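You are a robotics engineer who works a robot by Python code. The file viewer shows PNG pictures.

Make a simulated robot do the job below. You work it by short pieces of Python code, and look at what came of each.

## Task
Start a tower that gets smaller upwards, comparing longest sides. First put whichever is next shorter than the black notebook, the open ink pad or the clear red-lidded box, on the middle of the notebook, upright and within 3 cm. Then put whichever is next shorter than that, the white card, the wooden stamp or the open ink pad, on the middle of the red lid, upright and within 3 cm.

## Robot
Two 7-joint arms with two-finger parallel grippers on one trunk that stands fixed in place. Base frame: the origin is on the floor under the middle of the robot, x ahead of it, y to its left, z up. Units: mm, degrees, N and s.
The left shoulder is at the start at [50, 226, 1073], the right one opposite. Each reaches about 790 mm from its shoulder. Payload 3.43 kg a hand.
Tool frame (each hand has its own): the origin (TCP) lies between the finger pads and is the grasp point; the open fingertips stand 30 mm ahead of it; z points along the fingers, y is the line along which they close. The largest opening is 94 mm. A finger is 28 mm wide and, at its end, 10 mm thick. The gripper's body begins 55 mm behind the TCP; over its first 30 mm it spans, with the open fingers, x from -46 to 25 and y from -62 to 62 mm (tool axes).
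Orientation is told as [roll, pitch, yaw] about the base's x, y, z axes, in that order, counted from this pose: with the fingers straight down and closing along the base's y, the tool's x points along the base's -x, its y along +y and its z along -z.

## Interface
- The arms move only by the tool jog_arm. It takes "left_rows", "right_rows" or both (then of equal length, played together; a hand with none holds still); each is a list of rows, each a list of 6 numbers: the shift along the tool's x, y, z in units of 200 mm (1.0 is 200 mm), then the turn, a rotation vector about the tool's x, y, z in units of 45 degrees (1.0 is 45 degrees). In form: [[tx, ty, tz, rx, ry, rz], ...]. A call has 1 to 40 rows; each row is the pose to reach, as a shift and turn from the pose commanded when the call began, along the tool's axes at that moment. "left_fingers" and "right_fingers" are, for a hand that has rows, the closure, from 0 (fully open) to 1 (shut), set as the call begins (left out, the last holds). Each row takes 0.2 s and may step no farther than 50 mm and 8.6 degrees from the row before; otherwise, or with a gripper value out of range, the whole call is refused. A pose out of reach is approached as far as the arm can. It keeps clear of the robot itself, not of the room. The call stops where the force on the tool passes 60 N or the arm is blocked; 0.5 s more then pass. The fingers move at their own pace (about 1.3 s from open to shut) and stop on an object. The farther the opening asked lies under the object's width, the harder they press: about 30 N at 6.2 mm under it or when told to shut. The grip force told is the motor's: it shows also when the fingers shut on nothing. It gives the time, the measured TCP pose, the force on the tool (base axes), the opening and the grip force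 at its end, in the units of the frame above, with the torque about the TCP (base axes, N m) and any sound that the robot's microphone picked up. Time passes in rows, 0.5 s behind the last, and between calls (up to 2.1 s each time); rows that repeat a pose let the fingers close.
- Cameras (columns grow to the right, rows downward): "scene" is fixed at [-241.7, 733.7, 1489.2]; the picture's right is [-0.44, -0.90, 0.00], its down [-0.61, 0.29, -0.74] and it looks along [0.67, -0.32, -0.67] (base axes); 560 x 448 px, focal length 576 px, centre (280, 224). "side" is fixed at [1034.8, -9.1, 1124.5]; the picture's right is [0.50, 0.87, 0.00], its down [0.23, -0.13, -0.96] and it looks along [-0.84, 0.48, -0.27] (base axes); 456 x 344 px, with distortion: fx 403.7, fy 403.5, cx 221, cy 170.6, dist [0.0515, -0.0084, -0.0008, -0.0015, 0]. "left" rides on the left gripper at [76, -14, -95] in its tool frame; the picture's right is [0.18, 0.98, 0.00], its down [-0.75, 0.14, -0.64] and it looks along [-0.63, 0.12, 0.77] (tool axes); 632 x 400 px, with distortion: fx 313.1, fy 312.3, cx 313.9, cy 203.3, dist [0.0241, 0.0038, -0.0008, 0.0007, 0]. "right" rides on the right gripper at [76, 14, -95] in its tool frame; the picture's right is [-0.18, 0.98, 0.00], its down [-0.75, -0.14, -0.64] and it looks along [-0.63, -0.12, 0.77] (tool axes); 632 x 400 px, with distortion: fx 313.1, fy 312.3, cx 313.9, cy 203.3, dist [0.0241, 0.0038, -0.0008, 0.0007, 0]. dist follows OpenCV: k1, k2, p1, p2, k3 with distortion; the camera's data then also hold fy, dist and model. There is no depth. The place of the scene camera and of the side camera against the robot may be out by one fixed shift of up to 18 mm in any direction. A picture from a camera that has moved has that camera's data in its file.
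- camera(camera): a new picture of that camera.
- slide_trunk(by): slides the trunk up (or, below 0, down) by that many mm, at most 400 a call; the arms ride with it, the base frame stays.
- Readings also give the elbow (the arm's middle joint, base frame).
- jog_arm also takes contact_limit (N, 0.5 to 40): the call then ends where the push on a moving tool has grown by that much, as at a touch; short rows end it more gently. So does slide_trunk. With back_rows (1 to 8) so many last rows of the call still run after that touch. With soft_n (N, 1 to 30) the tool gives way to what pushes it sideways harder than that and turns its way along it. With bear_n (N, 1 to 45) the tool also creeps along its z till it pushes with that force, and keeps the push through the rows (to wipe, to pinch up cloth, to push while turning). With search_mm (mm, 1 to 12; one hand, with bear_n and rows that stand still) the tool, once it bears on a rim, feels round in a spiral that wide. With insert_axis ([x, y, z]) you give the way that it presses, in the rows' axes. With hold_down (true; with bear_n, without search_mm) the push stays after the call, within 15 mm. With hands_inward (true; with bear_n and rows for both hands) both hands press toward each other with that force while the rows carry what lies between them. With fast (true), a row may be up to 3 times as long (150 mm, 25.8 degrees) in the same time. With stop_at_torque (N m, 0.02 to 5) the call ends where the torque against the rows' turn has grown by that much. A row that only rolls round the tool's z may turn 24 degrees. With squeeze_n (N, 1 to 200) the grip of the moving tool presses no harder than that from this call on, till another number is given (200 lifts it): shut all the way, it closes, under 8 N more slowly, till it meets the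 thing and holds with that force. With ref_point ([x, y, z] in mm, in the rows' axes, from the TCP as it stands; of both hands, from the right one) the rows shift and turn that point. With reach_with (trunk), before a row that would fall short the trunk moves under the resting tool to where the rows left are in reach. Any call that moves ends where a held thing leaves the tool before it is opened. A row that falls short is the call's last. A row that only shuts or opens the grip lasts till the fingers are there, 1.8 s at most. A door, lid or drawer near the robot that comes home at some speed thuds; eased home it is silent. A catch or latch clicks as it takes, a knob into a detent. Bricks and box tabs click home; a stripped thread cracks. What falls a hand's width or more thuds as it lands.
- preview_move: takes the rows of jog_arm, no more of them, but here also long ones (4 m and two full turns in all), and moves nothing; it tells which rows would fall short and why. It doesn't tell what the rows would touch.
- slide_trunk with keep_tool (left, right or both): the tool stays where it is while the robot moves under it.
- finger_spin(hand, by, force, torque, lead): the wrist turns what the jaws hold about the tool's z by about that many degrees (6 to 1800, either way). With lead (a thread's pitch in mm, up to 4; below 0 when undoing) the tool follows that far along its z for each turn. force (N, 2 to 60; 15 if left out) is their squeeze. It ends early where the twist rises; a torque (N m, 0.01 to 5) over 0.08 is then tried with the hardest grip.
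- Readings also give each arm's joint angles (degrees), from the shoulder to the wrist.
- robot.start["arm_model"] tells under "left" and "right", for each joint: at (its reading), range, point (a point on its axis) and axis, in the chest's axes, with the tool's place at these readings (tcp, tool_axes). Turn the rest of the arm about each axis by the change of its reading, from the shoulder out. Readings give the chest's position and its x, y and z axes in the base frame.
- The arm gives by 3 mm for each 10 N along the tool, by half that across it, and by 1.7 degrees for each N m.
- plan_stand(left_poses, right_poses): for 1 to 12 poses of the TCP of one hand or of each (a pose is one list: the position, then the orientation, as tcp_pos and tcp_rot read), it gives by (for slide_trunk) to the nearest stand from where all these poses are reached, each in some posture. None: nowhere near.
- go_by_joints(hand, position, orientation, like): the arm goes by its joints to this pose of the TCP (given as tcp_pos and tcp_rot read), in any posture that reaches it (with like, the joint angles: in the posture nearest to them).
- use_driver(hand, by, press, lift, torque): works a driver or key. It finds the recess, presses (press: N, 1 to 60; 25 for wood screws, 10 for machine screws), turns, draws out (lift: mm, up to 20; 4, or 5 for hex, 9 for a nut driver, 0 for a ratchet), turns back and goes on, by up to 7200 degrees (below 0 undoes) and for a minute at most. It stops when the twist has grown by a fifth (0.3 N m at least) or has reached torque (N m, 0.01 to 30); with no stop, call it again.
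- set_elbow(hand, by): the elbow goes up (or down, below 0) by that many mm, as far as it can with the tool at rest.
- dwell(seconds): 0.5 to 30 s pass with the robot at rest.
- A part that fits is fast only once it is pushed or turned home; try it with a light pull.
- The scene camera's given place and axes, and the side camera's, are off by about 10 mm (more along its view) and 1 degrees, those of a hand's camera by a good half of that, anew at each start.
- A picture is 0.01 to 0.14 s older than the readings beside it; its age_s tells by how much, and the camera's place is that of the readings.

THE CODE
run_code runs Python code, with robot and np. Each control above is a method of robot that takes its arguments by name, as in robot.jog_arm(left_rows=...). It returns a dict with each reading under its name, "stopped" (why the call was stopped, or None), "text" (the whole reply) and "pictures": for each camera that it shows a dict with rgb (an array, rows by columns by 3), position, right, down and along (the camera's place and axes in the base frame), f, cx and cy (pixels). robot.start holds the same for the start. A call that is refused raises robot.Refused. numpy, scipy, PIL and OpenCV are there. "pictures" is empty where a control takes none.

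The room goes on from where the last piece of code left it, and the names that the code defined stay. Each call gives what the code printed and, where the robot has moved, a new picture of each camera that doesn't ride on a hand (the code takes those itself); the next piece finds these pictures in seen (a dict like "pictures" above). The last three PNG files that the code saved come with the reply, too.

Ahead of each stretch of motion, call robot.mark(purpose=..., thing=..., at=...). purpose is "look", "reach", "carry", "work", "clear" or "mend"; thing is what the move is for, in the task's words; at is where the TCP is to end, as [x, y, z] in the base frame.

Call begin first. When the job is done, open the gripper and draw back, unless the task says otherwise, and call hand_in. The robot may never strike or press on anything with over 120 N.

Request:
begin()

```text
The code runs in /workdir/runs/start0.
time: 0.0
left_tcp_pos: [266.6, 359.3, 992.0]
left_tcp_rot: [0.0, 0.0, 0.1]
left_contact_force: [0.2, -0.7, -0.2]
left_moment: [0.01, 0.0, -0.02]
left_finger_gap: 94.1
left_gripper_force: 0.2
left_joint angles: [37.2, 103.4, -17.1, 132.7, 112.2, -97.6, 37.9]
left_elbow: [27.7, 523.0, 1136.8]
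right_tcp_pos: [343.8, 51.9, 1064.2]
right_tcp_rot: [0.1, 0.0, 0.1]
right_contact_force: [0.1, 0.5, -0.2]
right_moment: [0.02, 0.01, 0.02]
right_finger_gap: 93.9
right_gripper_force: 0.0
right_joint angles: [115.8, 6.2, -83.3, 92.5, -63.8, 97.5, -90.4]
right_elbow: [321.2, -234.4, 1208.0]
trunk travel left (down, up): [-100.0, 167.0]
chest position: [0.8, -0.3, 1072.0]
chest axes: [[1.0, 0.0, 0.0], [0.0, 1.0, 0.0], [0.0, 0.0, 1.0]]
at 0 s; pictures: scene, side
```

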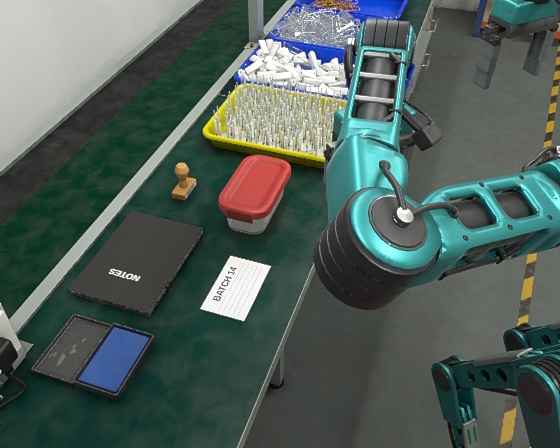

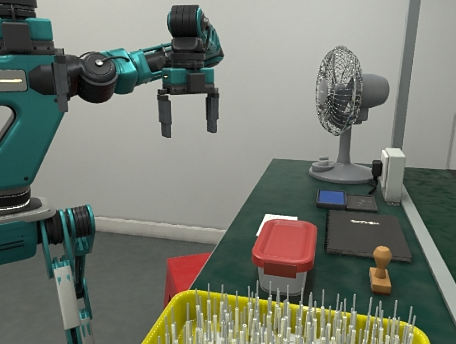

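```python
from PIL import Image
import cv2, json
print(robot.start.keys())
print(robot.start['arm_model'])
P={}
for c in ['scene','side','left','right']:
    r=robot.camera(camera=c)
    p=r['pictures'][c]; P[c]=p
    print(c,{k:v for k,v in p.items() if k!='rgb'})
def sv(p,name,s=2,box=None):
    im=Image.fromarray(p['rgb'])
    if box: im=im.crop(box)
    im.resize((int(im.width*s),int(im.height*s)),Image.BICUBIC).save(name)
sv(P['scene'],'scene.png',3,(0,120,340,448))
sv(P['side'],'side.png',4,(200,140,456,344))
sv(P['left'],'left.png',2)
```

```text
dict_keys(['stopped', 'text', 'time', 'left_tcp_pos', 'left_tcp_rot', 'left_contact_force', 'left_moment', 'left_finger_gap', 'left_gripper_force', 'left_joint angles', 'left_elbow', 'right_tcp_pos', 'right_tcp_rot', 'right_contact_force', 'right_moment', 'right_finger_gap', 'right_gripper_force', 'right_joint angles', 'right_elbow', 'trunk travel left (down, up)', 'chest position', 'chest axes', 'pictures', 'arm_model'])
{'left': {'at': [37.24, 103.44, -17.09, 132.68, 112.16, -97.62, 37.92], 'range': [[-66.0, 170.0], [-23.0, 147.0], [-147.0, 147.0], [2.0, 144.0], [-164.0, 164.0], [-115.0, 115.0], [-172.0, 172.0]], 'point': [[50.0, 161.2, 0.0], [50.0, 225.6, 0.0], [37.2, 314.3, 16.9], [25.9, 522.5, 63.2], [110.1, 480.4, 83.2], [266.4, 358.6, 109.7], [266.4, 358.6, 54.7]], 'axis': [[0.0, -1.0, 0.0], [0.7961, 0.0, 0.6052], [0.1407, -0.9726, -0.185], [0.3287, 0.2222, -0.9179], [-0.7819, 0.6092, -0.1325], [-0.6146, -0.7888, 0.0], [0.0, -0.0001, 1.0]], 'slides': [False, False, False, False, False, False, False], 'tcp': [266.4, 358.6, -80.3], 'tool_axes': [[-1.0, 0.0, 0.0], [0.0, 1.0, 0.0001], [0.0, 0.0001, -1.0]]}, 'right': {'at': [115.78, 6.19, -83.3, 92.47, -63.79, 97.54, -90.41], 'range': [[-66.0, 170.0], [-23.0, 147.0], [-147.0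, 147.0], [2.0, 144.0], [-164.0, 164.0], [-115.0, 115.0], [-172.0, 172.0]], 'point': [[50.0, -161.2, 0.0], [50.0, -225.6, 0.0], [131.6, -235.5, 39.4], [322.9, -238.6, 134.4], [341.5, -146.7, 155.7], [342.9, 51.4, 182.2], [342.9, 51.5, 127.2]], 'axis': [[0.0, -1.0, 0.0], [0.4349, 0.0, -0.9005], [0.8952, -0.1079, 0.4324], [-0.4433, -0.116, 0.8888], [0.0071, 0.9911, 0.1329], [-1.0, 0.0073, -0.0008], [0.0008, 0.0017, -1.0]], 'slides': [False, False, False, False, False, False, False], 'tcp': [343.0, 51.8, -7.8], 'tool_axes': [[-1.0, 0.0001, -0.0008], [0.0001, 1.0, 0.0017], [0.0008, 0.0017, -1.0]]}}
scene {'position': array([-241.7,  733.7, 1489.2]), 'right': array([-0.4352, -0.9003,  0.    ]), 'down': array([-0.6065,  0.2932, -0.739 ]), 'along': array([ 0.6653, -0.3216, -0.6737]), 'f': 576.2, 'cx': 280.0, 'cy': 224.0, 'age_s': 0.051}
side {'position': array([1034.8,   -9.1, 1124.5]), 'right': array([0.4965, 0.868 , 0.    ]), 'down': array([ 0.2305, -0.1318, -0.9641]), 'along': array([-0.8369,  0.4787, -0.2656]), 'f': 403.7, 'cx': 221.0, 'cy': 170.6, 'fy': 403.5, 'dist': array([ 0.0515, -0.0084, -0.0008, -0.0015,  0.    ]), 'model': 'radial', 'age_s': 0.038}
left {'position': array([ 188.3,  345.4, 1087.7]), 'right': array([-1.840e-01,  9.829e-01, -8.000e-04]), 'down': array([0.7533, 0.1416, 0.6422]), 'along': array([ 0.6313,  0.1175, -0.7665]), 'f': 313.1, 'cx': 313.9, 'cy': 203.3, 'fy': 312.3, 'dist': array([ 0.0241,  0.0038, -0.0008,  0.0007,  0.    ]), 'model': 'radial', 'age_s': 0.019}
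right {'position': array([ 265.9,   65.4, 1159.2]), 'right': array([0.1846, 0.9828, 0.0021]), 'down': array([ 0.7534, -0.143 ,  0.6419]), 'along': array([ 0.6311, -0.1169, -0.7668]), 'f': 313.1, 'cx': 313.9, 'cy': 203.3, 'fy': 312.3, 'dist': array([ 0.0241,  0.0038, -0.0008,  0.0007,  0.    ]), 'model': 'radial', 'age_s': 0.029}
at 0 s; pictures: scene.png, side.png, left.png
```

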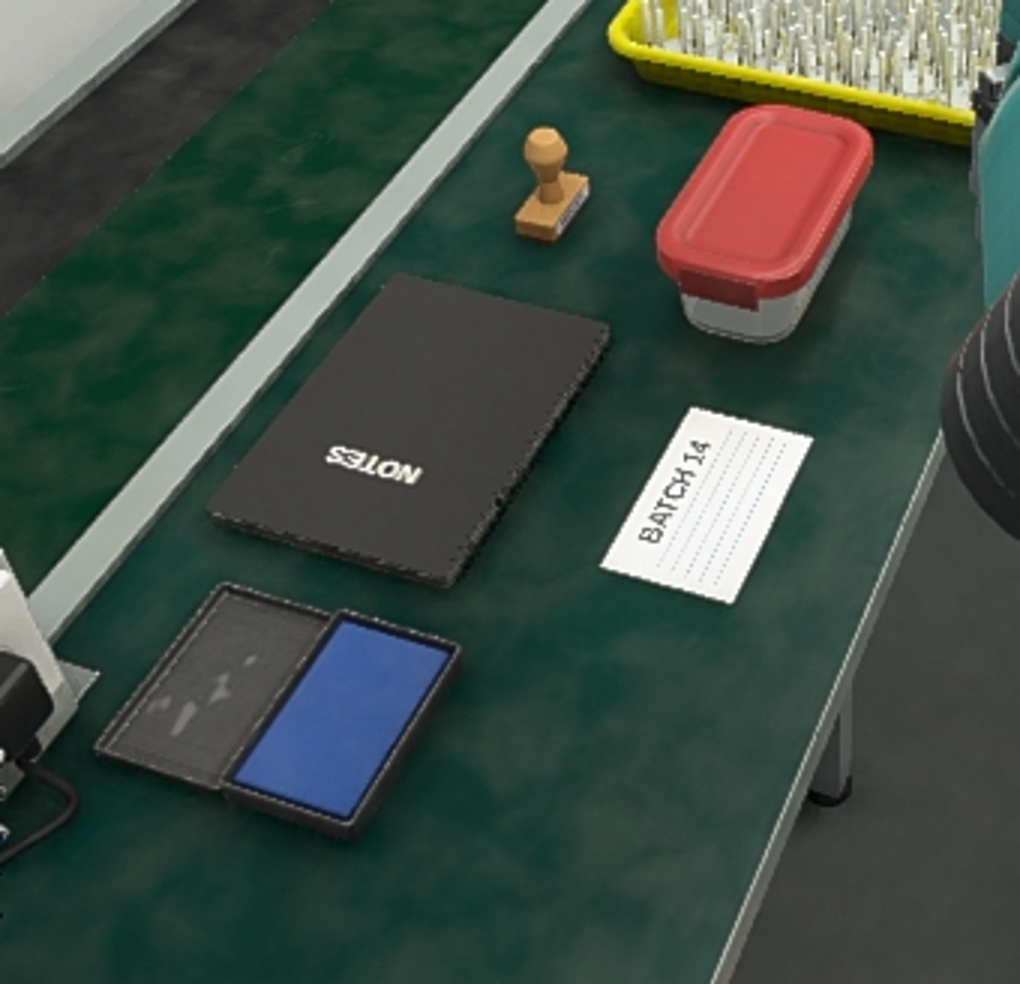

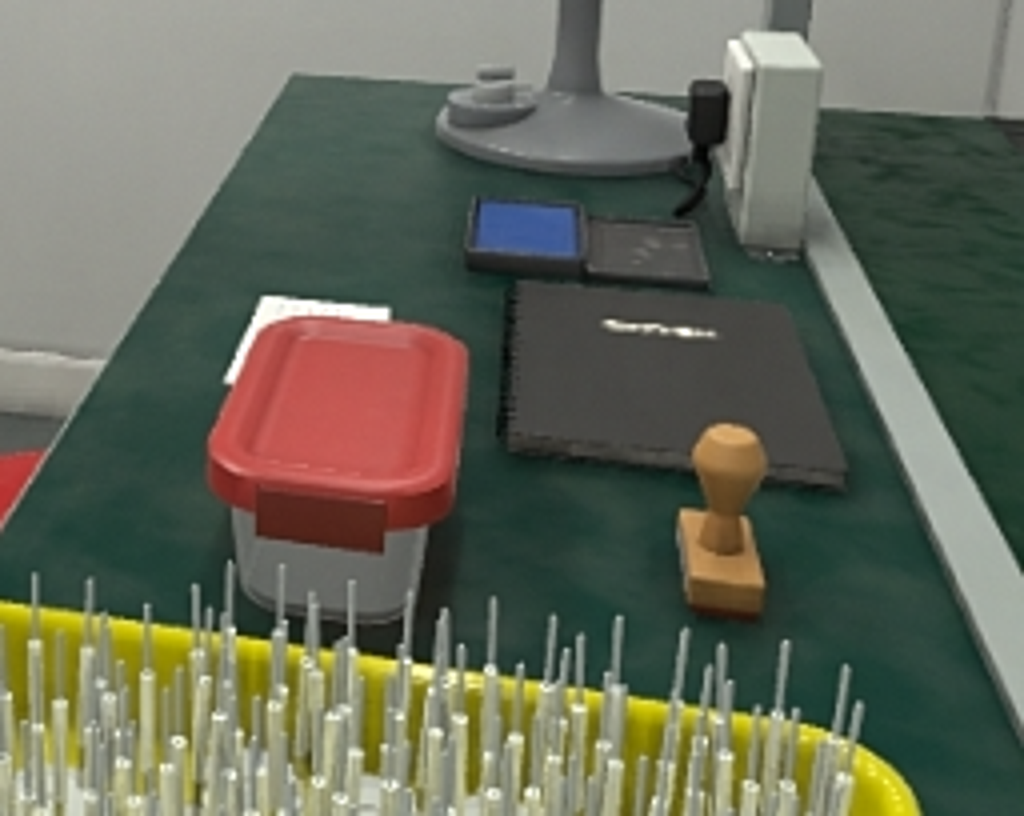

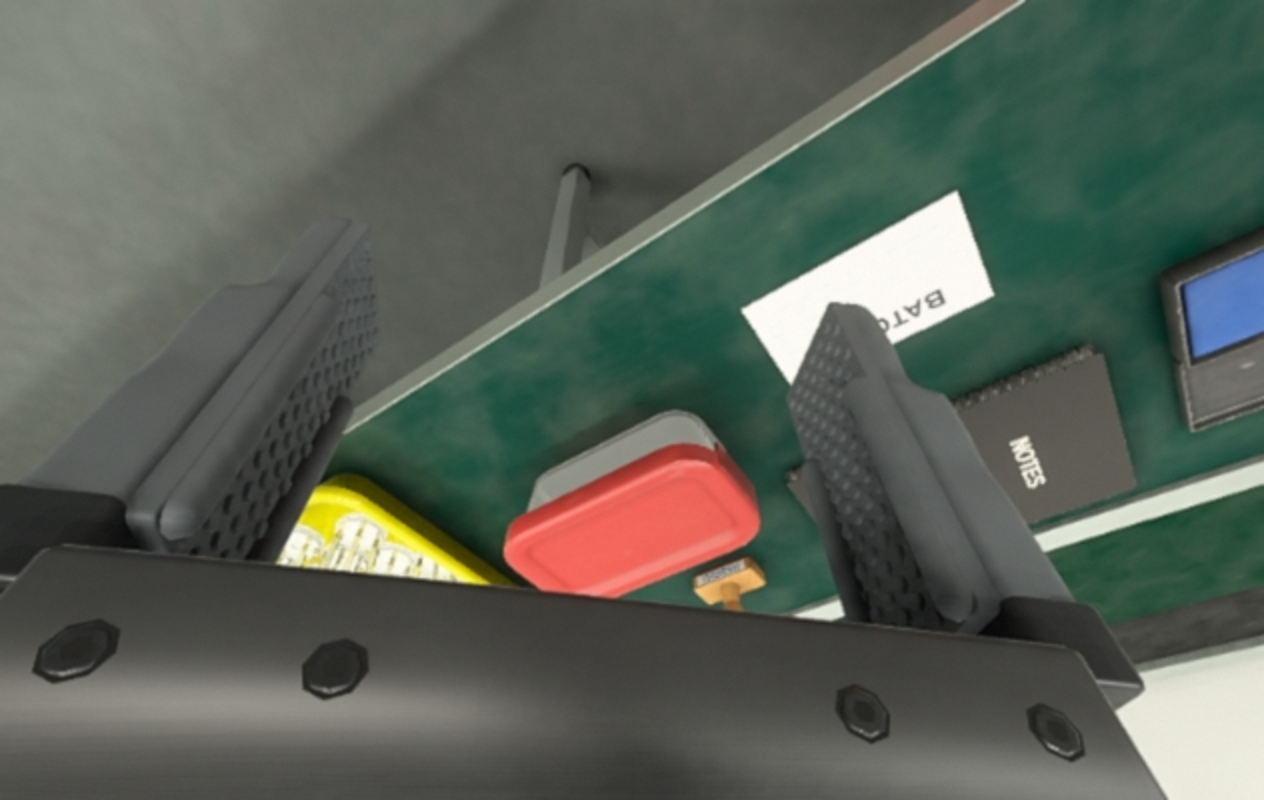

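```python
sv(P['right'],'right.png',2)
sv(P['left'],'left2.png',4,(230,70,632,330))
sv(P['scene'],'scene2.png',6,(150,140,310,330))
```

```text
at 0 s; pictures: right.png, left2.png, scene2.png
```

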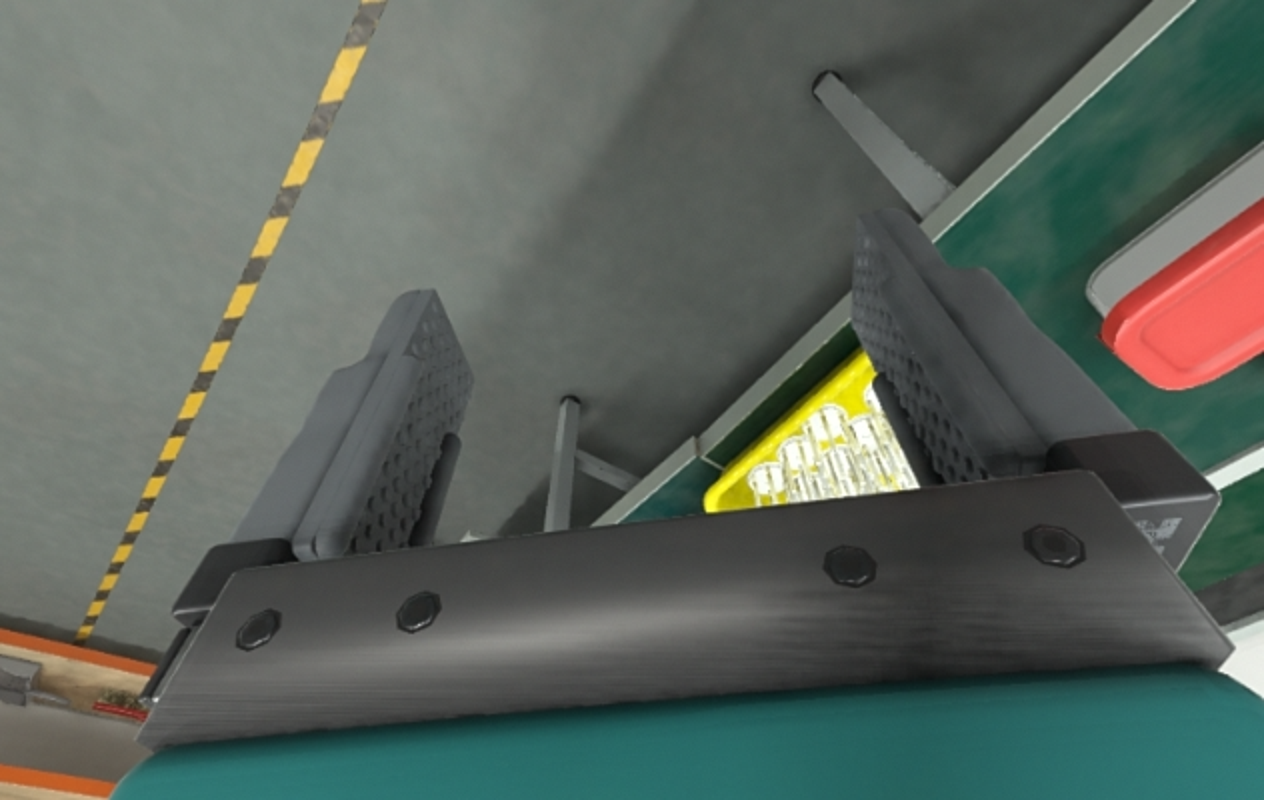

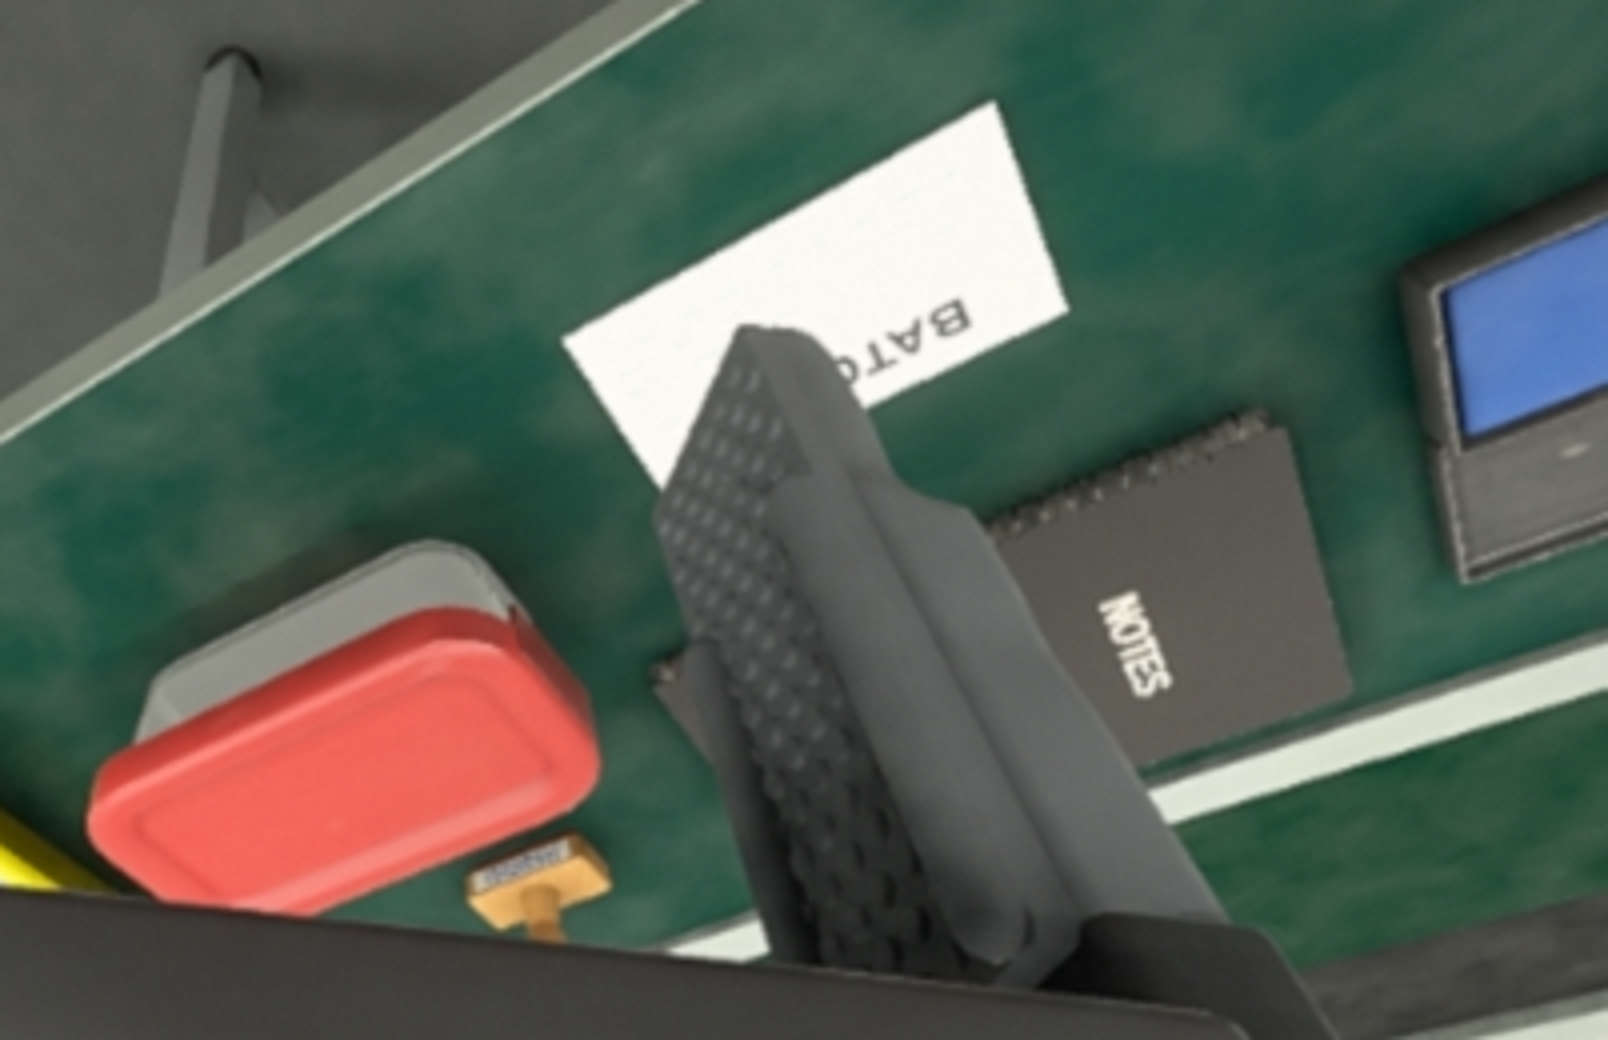

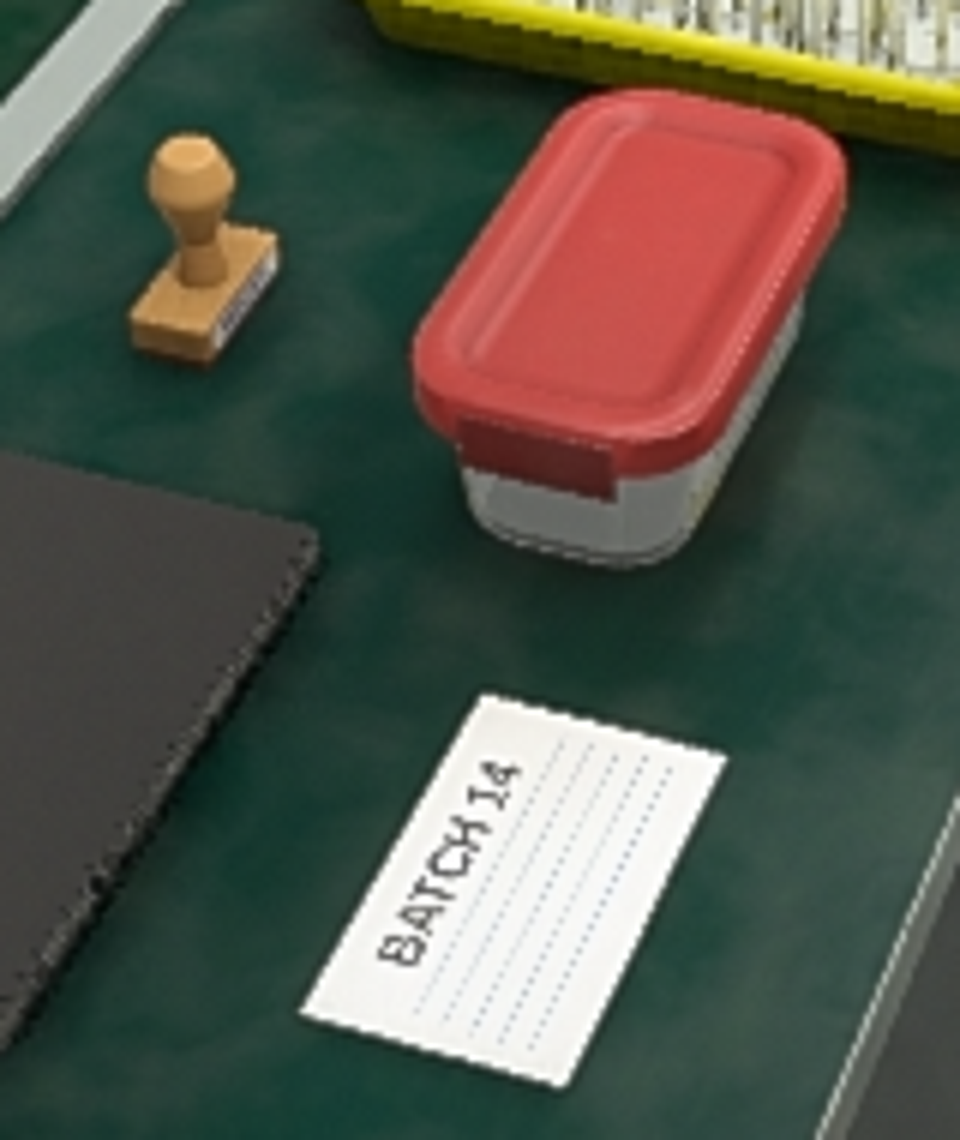

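```python
def ray(p,uv):
    fx=p['f']; fy=p.get('fy',fx)
    K=np.array([[fx,0,p['cx']],[0,fy,p['cy']],[0,0,1.]])
    d=np.array(p.get('dist',np.zeros(5)),float)
    x,y=cv2.undistortPoints(np.array([[uv]],float),K,d)[0,0]
    v=x*np.array(p['right'])+y*np.array(p['down'])+np.array(p['along'])
    return np.array(p['position'],float),v/np.linalg.norm(v)
def proj(p,X):
    X=np.atleast_2d(np.array(X,float))-p['position']
    c=np.stack([X@p['right'],X@p['down'],X@p['along']],1)
    fx=p['f']; fy=p.get('fy',fx)
    K=np.array([[fx,0,p['cx']],[0,fy,p['cy']],[0,0,1.]])
    d=np.array(p.get('dist',np.zeros(5)),float)
    return cv2.projectPoints(c,np.zeros(3),np.zeros(3),K,d)[0][:,0]
def tri(obs):
    A=np.zeros((3,3));b=np.zeros(3);rs=[]
    for p,uv in obs:
        o,v=ray(p,uv);M=np.eye(3)-np.outer(v,v);A+=M;b+=M@o;rs.append((o,M))
    X=np.linalg.solve(A,b)
    return X,[round(float(np.linalg.norm(M@(X-o))),1) for o,M in rs]
def onz(p,uv,z):
    o,v=ray(p,uv);return o+v*(z-o[2])/v[2]
S1=lambda U,V:(U/3,120+V/3)
S2=lambda U,V:(150+U/6,140+V/6)
D1=lambda U,V:(200+U/4,140+V/4)
L2=lambda U,V:(230+U/4,70+V/4)
sc,sd,lf=P['scene'],P['side'],P['left']
np.set_printoptions(precision=1,suppress=True)
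pts={
'card_a (near edge, +y)':[(sc,S2(567,1089)),(lf,L2(995,100)),(sd,D1(262,296))],
'card_b (far,+y)':[(sc,S2(299,1013)),(lf,L2(1069,310)),(sd,D1(390,307))],
'card_c (near,-y)':[(sc,S2(729,758)),(lf,L2(561,341)),(sd,D1(225,382))],
'nb far +y':[(sc,S1(208,511)),(lf,L2(1352,690)),(sd,D1(785,303))],
'nb near +y':[(sc,S1(447,578)),(lf,L2(1285,428)),(sd,D1(517,283))],
'nb near -y':[(sc,S1(608,325)),(lf,L2(655,685)),(sd,D1(510,435))],
'nb far -y':[(sc,S1(393,273)),(sd,D1(846,468))],
'pad lid far -y':[(sc,S1(224,583)),(lf,L2(1466,582)),(sd,D1(709,280))],
'pad lid far +y':[(sc,S1(96,748)),(sd,D1(697,222))],
'blue near -y':[(sc,S1(449,652)),(lf,L2(1448,290)),(sd,D1(473,249))],
'blue far -y':[(sc,S1(343,622)),(lf,L2(1467,438)),(sd,D1(577,256))],
'blue near +y':[(sc,S1(347,819)),(sd,D1(481,202))],
'blue far +y':[(sc,S1(233,779)),(sd,D1(575,208))],
'stamp top':[(sc,S2(188,150)),(sd,D1(730,430))],
}
for k,o in pts.items():
    X,r=tri(o);print(k,X,r)
```

```text
card_a (near edge, +y) [287.4 539.3 762.5] [6.0, 7.5, 3.8]
card_b (far,+y) [341.6 593.8 762.5] [6.3, 7.9, 3.4]
card_c (near,-y) [378.2 450.  761.1] [5.8, 6.8, 3.1]
nb far +y [467.4 777.  770.1] [6.1, 9.3, 6.5]
nb near +y [363.7 672.  770.8] [6.2, 7.6, 4.3]
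nb near -y [512.  526.2 768.5] [6.7, 7.5, 2.0]
nb far -y [619.9 629.8 773.9] [0.1, 0.1]
pad lid far -y [414.1 778.7 767.6] [6.5, 9.1, 5.4]
pad lid far +y [345.5 852.8 771.2] [3.2, 3.2]
blue near -y [313.3 683.4 774.1] [6.4, 8.6, 4.2]
blue far -y [356.9 727.5 773.8] [5.6, 8.5, 5.3]
blue near +y [250.3 752.2 775.2] [2.0, 2.0]
blue far +y [294.2 795.4 776.3] [2.0, 2.0]
stamp top [642.6 516.  829.8] [0.1, 0.1]
at 0 s; pictures: none, as the robot has not moved
```

```python
def svl(p,name,s,box,gam=1.0):
    im=Image.fromarray(p['rgb']).crop(box)
    im=im.resize((int(im.width*s),int(im.height*s)),Image.LANCZOS)
    a=(np.array(im)/255.)**gam
    Image.fromarray((a*255).astype(np.uint8)).save(name)
svl(sc,'a.png',9,(25,305,165,405),0.6)
svl(sd,'b.png',12,(305,175,395,220),0.6)
svl(sd,'c.png',10,(240,205,330,305),0.8)
```

```text
at 0 s; pictures: a.png, b.png, c.png
```

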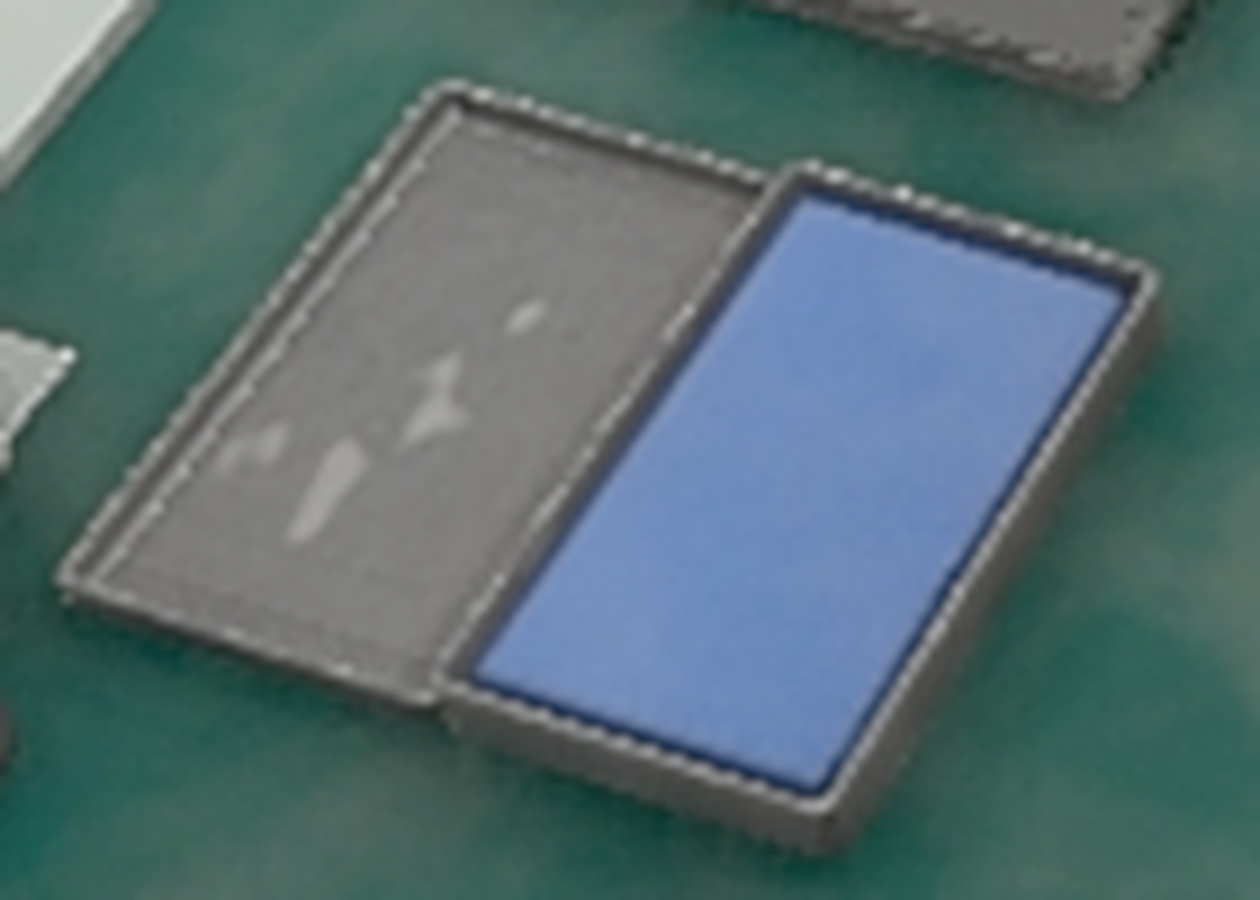

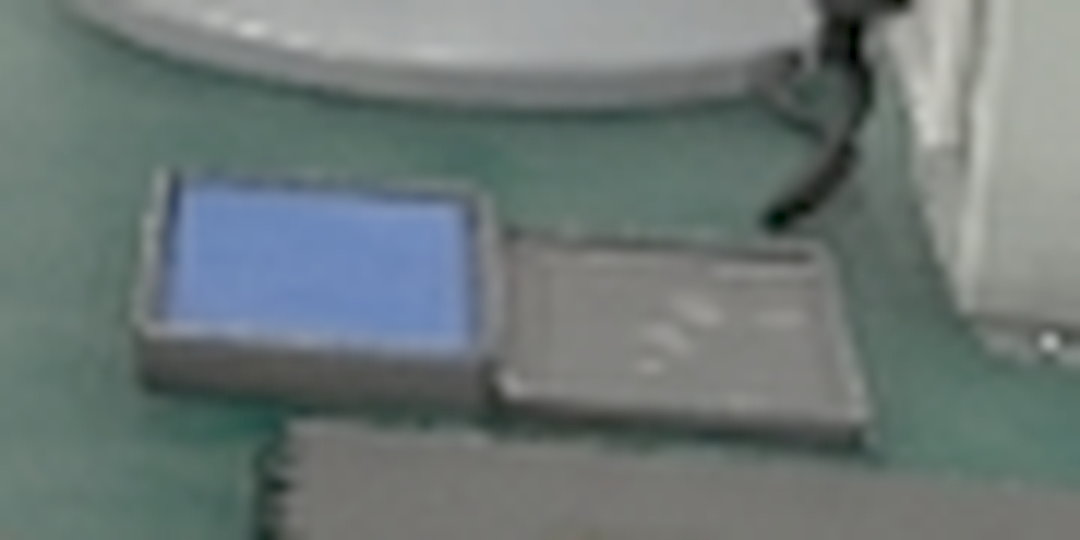

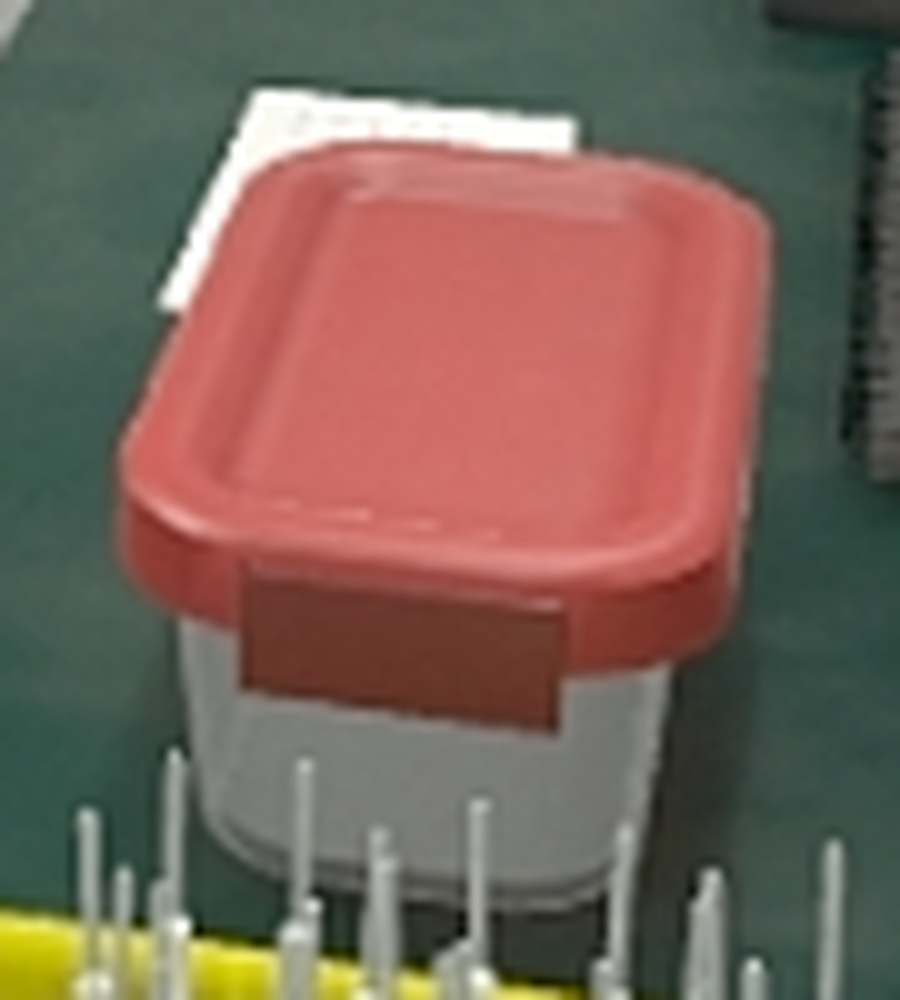

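```python
from scipy.optimize import least_squares
from scipy.spatial.transform import Rotation as Rot
def adj(p,d):
    q=dict(p);R=Rot.from_rotvec(np.radians(d[3:])).as_matrix()
    q['position']=np.array(p['position'])+d[:3]
    for k in['right','down','along']: q[k]=R@np.array(p[k])
    return q
names={id(sc):0,id(sd):1,id(lf):2}
cams=[sc,sd,lf]
keys=[k for k in pts if k!='stamp top']
X0=np.array([tri(pts[k])[0] for k in keys])
def res(x):
    D=x[:18].reshape(3,6);X=x[18:].reshape(-1,3)
    C=[adj(c,d) for c,d in zip(cams,D)]
    r=[]
    for k,Xk in zip(keys,X):
        for p,uv in pts[k]:
            r+=list((proj(C[names[id(p)]],Xk)[0]-uv)/0.6)
    r+=list(D[0]/[9,9,9,.7,.7,.7])+list(D[1]/[9,9,9,.7,.7,.7])+list(D[2]/[3.5,3.5,3.5,.4,.4,.4])
    r+=[(X[0,2]-X[1,2])/.3,(X[0,2]-X[2,2])/.3]
    r+=[(X[3,2]-X[i,2])/.7 for i in (4,5,6)]
    r+=[(X[9,2]-X[i,2])/.5 for i in (10,11,12)]+[(X[7,2]-X[8,2])/.5]
    return np.array(r)
s=least_squares(res,np.r_[np.zeros(18),X0.ravel()])
D=s.x[:18].reshape(3,6);X=s.x[18:].reshape(-1,3)
print(D, s.cost)
for k,x in zip(keys,X):print(k,x)
sca,sda,lfa=[adj(c,d) for c,d in zip(cams,D)]
svl(sc,'a.png',8,(460,0,560,100),0.8)
svl(sd,'b.png',10,(145,50,235,145),0.8)
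```

```text
[[-6.4  2.3  3.8  0.1  0.4 -0.2]
 [-3.8  6.1 -0.2 -0.6  0.2  0.3]
 [ 1.5 -1.3 -0.6  0.1 -0.4 -0.2]] 10.496384561919099
card_a (near edge, +y) [285.  537.6 759.7]
card_b (far,+y) [339.5 591.9 759.7]
card_c (near,-y) [375.5 447.8 759.7]
nb far +y [464.6 774.1 768.1]
nb near +y [361.2 670.5 768.6]
nb near -y [508.8 523.6 767.8]
nb far -y [611.6 629.8 768.4]
pad lid far -y [411.5 776.5 765.3]
pad lid far +y [336.6 853.  765.4]
blue near -y [311.1 682.1 770.8]
blue far -y [354.9 725.6 770.7]
blue near +y [241.1 752.4 770.8]
blue far +y [285.5 795.8 770.9]
at 0 s; pictures: a.png, b.png
```

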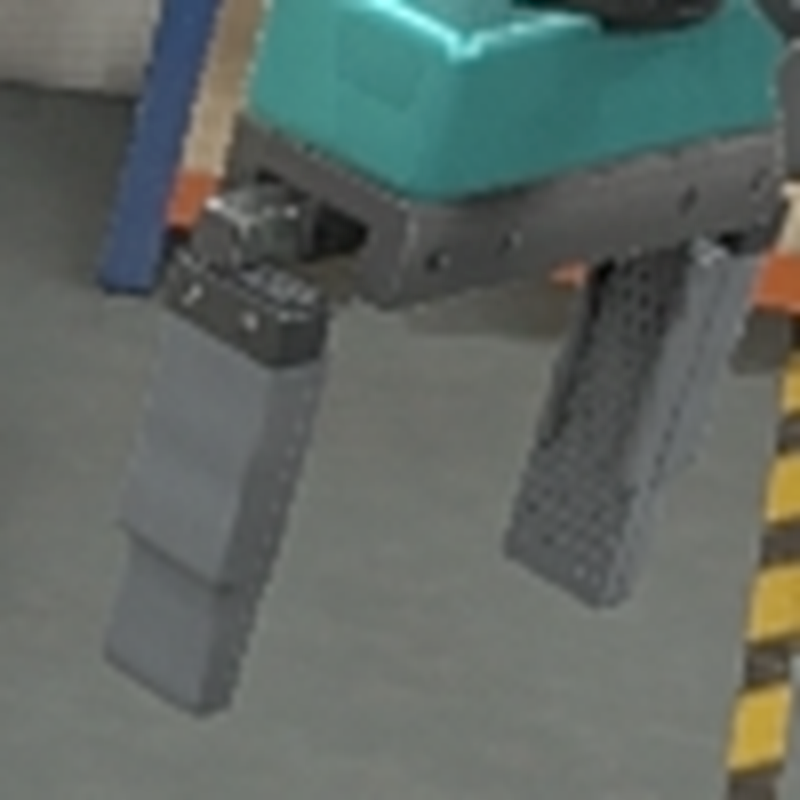

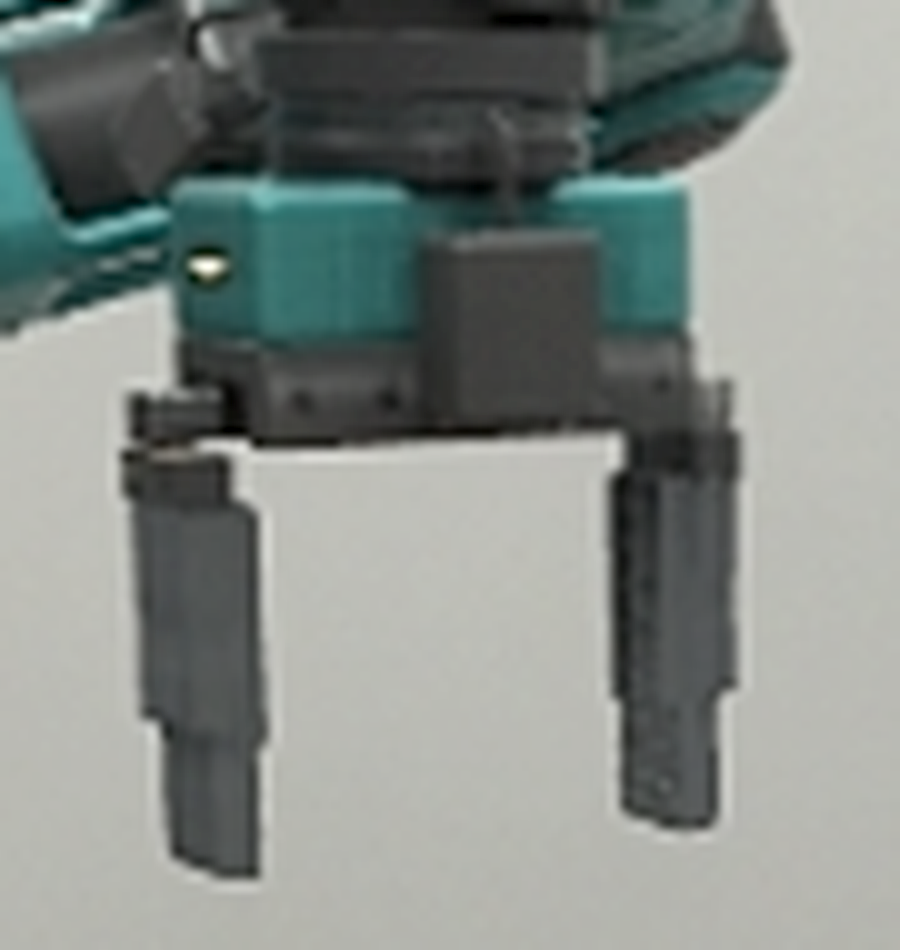

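```python
from PIL import ImageDraw
R0=np.array([[-1,0,0],[0,1,0],[0,0,-1.]])
def Rt(rpy): return Rot.from_euler('xyz',rpy,degrees=True).as_matrix()@R0
def tips(pos,rpy,gap):
    R=Rt(rpy);out=[]
    for sy in(-1,1):
        out.append(np.array([[sx*14,sy*y,30] for sx,y in[(-1,gap/2),(1,gap/2),(1,gap/2+10),(-1,gap/2+10)]])@R.T+pos)
    return out
def ov(p,name,s,box,polys,gam=0.8,close=True):
    im=Image.fromarray(p['rgb']).crop(box)
    im=im.resize((int(im.width*s),int(im.height*s)),Image.LANCZOS)
    im=Image.fromarray((((np.array(im)/255.)**gam)*255).astype(np.uint8))
    d=ImageDraw.Draw(im)
    for pl in polys:
        uv=(proj(p,pl)-box[:2])*s
        l=[tuple(a) for a in uv]
        if len(l)==1: d.ellipse([l[0][0]-3,l[0][1]-3,l[0][0]+3,l[0][1]+3],outline=(255,255,0))
        else: d.line(l+(l[:1] if close else []),fill=(255,255,0),width=1)
    im.save(name)
st=robot.start
ov(sca,'a.png',8,(460,0,560,100),tips(st['right_tcp_pos'],st['right_tcp_rot'],94))
ov(sda,'b.png',10,(145,50,235,145),tips(st['left_tcp_pos'],st['left_tcp_rot'],94))
ov(lfa,'c.png',4,(130,80,480,240),tips(st['left_tcp_pos'],st['left_tcp_rot'],94))
```

```text
at 0 s; pictures: a.png, b.png, c.png
```

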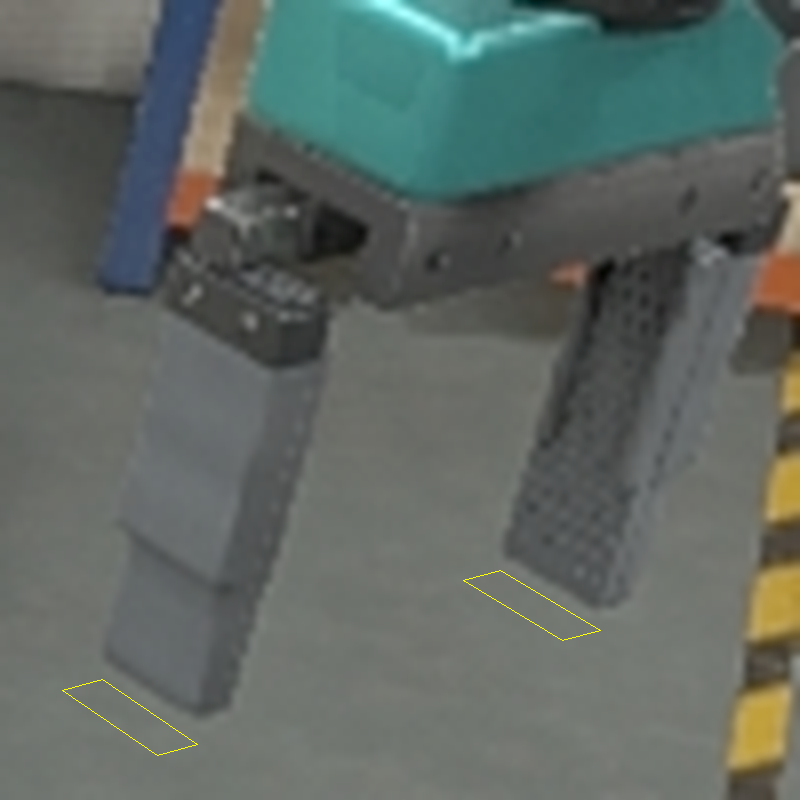

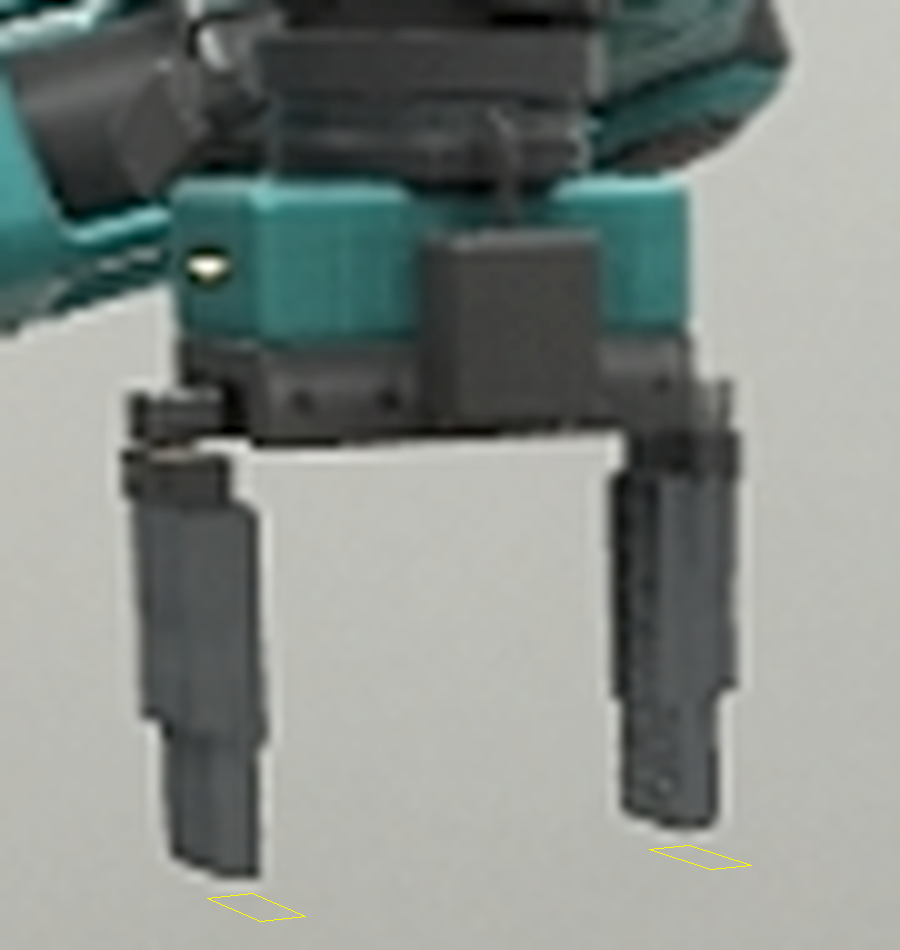

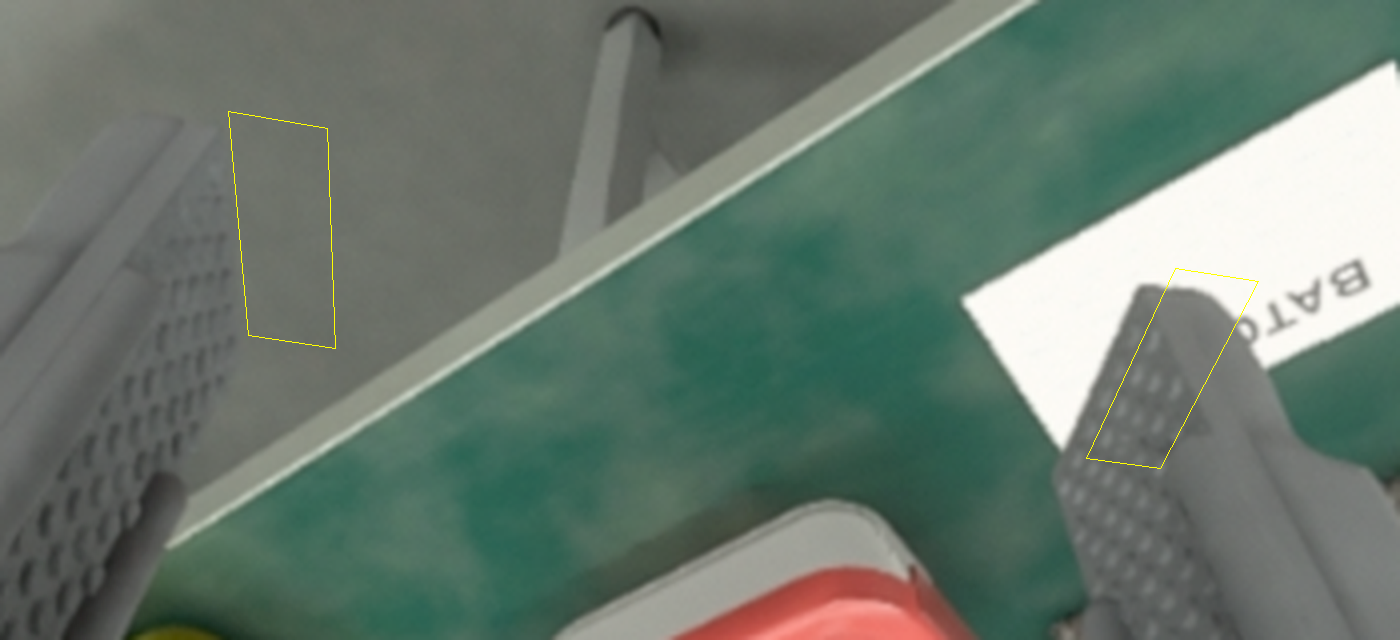

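```python
def tp(hand,xyz,r=st): return Rt(r[hand+'_tcp_rot'])@np.array(xyz,float)+np.array(r[hand+'_tcp_pos'])
A_=lambda U,V:(460+U/8,V/8); B_=lambda U,V:(145+U/10,50+V/10); C_=lambda U,V:(130+U/4,80+V/4)
known=[(0,tp('right',[-14,57,30]),A_(103,655),1.2),(0,tp('right',[14,57,30]),A_(200,720),1.2),(0,tp('right',[14,47,30]),A_(232,708),1.2),
(0,tp('right',[-14,-47,30]),A_(503,550),1.2),(0,tp('right',[14,-47,30]),A_(598,611),1.2),
(1,tp('left',[14,-57,30]),B_(168,858),1.2),(1,tp('left',[-14,-47,30]),B_(262,878),1.2),(1,tp('left',[14,47,30]),B_(620,812),1.2),(1,tp('left',[-14,57,30]),B_(718,826),1.2),
(2,tp('left',[14,-47,30]),C_(220,125),3),(2,tp('left',[14,47,30]),C_(1140,283),3),(2,tp('left',[-14,47,30]),C_(1053,480),3),(2,tp('left',[-14,-47,30]),C_(238,360),5)]
def res2(x):
    D=x[:18].reshape(3,6)
    C=[adj(c,d) for c,d in zip(cams,D)]
    r=list(res(x))
    for i,Xk,uv,sg in known: r+=list((proj(C[i],Xk)[0]-uv)/sg)
    return np.array(r)
s=least_squares(res2,s.x)
D=s.x[:18].reshape(3,6);X=s.x[18:].reshape(-1,3)
print(np.round(D,2).tolist(), s.cost)
print(s.fun[-26:])
for k,x in zip(keys,X):print(k,x)
sca,sda,lfa=[adj(c,d) for c,d in zip(cams,D)]
```

```text
[[-7.05, 10.12, 2.37, 0.18, 0.54, -0.09], [-1.61, 10.64, -6.22, -0.5, -0.0, 0.21], [3.64, 5.57, -8.09, 0.27, -0.28, -0.12]] 17.904828904092913
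[-0.1  0.2 -0.3  0.2  0.5  0.3 -0.1 -0.3  0.3 -0.3  0.2  0.2  0.5 -0.
 -0.4  0.1 -0.1  0.2  1.   0.4 -0.3 -0.3 -0.4 -0.3  0.7  0.1]
card_a (near edge, +y) [286.7 546.3 750.9]
card_b (far,+y) [341.3 601.  750.9]
card_c (near,-y) [377.6 456.1 750.8]
nb far +y [466.9 784.5 759.5]
nb near +y [363.1 680.1 760. ]
nb near -y [511.  532.5 759.2]
nb far -y [614.  639.6 759.9]
pad lid far -y [413.5 787.  756.7]
pad lid far +y [338.4 864.  756.7]
blue near -y [312.8 691.8 762.1]
blue far -y [356.8 735.6 762. ]
blue near +y [242.5 762.6 762. ]
blue far +y [287.2 806.3 762.1]
at 0 s; pictures: none, as the robot has not moved
```

```python
def rrect(cx,cy,yaw,L,W,r,z,n=8):
    o=[]
    for k,(sx,sy) in enumerate([(1,1),(-1,1),(-1,-1),(1,-1)]):
        for a in np.linspace(k*90,k*90+90,n):
            o.append([sx*(L/2-r)+r*np.cos(np.radians(a)),sy*(W/2-r)+r*np.sin(np.radians(a))])
    o=np.array(o);c,s_=np.cos(np.radians(yaw)),np.sin(np.radians(yaw))
    return np.c_[cx+o[:,0]*c-o[:,1]*s_,cy+o[:,0]*s_+o[:,1]*c,np.full(len(o),z)]
def redcont(p,box,up=4):
    a=p['rgb'][box[1]:box[3],box[0]:box[2]].astype(np.float32)
    a=cv2.resize(a,None,fx=up,fy=up,interpolation=cv2.INTER_CUBIC)
    f=a[...,0]-a[...,1]
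    m=(f>35).astype(np.uint8)
    cs,_=cv2.findContours(m,cv2.RETR_EXTERNAL,cv2.CHAIN_APPROX_NONE)
    c=max(cs,key=cv2.contourArea)[:,0]
    return (c[::4]+0.5)/up+box[:2]
def sdist(hull,q):
    h=cv2.convexHull(hull.astype(np.float32),returnPoints=False)[:,0];h=hull[h]
    e=np.roll(h,-1,0)-h;n=np.c_[e[:,1],-e[:,0]];n/=np.linalg.norm(n,axis=1)[:,None]+1e-9
    sg=np.sign(((h-h.mean(0))*n).sum(1));n*=sg[:,None]
    return ((q[:,None]-h[None])*n[None]).sum(2).max(1)
obs=[(sca,redcont(sc,(210,145,300,240))),(sda,redcont(sd,(245,210,325,290))),(lfa,redcont(lf,(240,200,400,296)))]
obs[2]=(lfa,obs[2][1][obs[2][1][:,1]<294])
def lidpts(x):
    cx,cy,yaw,L,W,r,zt,zb=x
    return np.vstack([rrect(cx,cy,yaw,L-3,W-3,r-1.5,zt),rrect(cx,cy,yaw,L,W,r,zt-2),rrect(cx,cy,yaw,L,W,r,zb)])
def rl(x): return np.concatenate([sdist(proj(p,lidpts(x)),q) for p,q in obs])
sl=least_squares(rl,[520,420,-45,160,90,20,815,800],loss='cauchy',f_scale=0.5,diff_step=1e-4)
print(sl.x,np.median(abs(sl.fun)))
x=sl.x
pl=[rrect(*x[:6],x[6]),rrect(*x[:6],x[7])]
ov(sca,'a.png',8,(205,145,305,245),pl);ov(sda,'b.png',10,(240,205,330,305),pl);ov(lfa,'c.png',7,(240,195,400,305),pl)
```

```text
[529.2 415.  -45.4 173.8  98.2  33.5 816.8 799.8] 0.23915748673140047
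at 0 s; pictures: a.png, b.png, c.png
```

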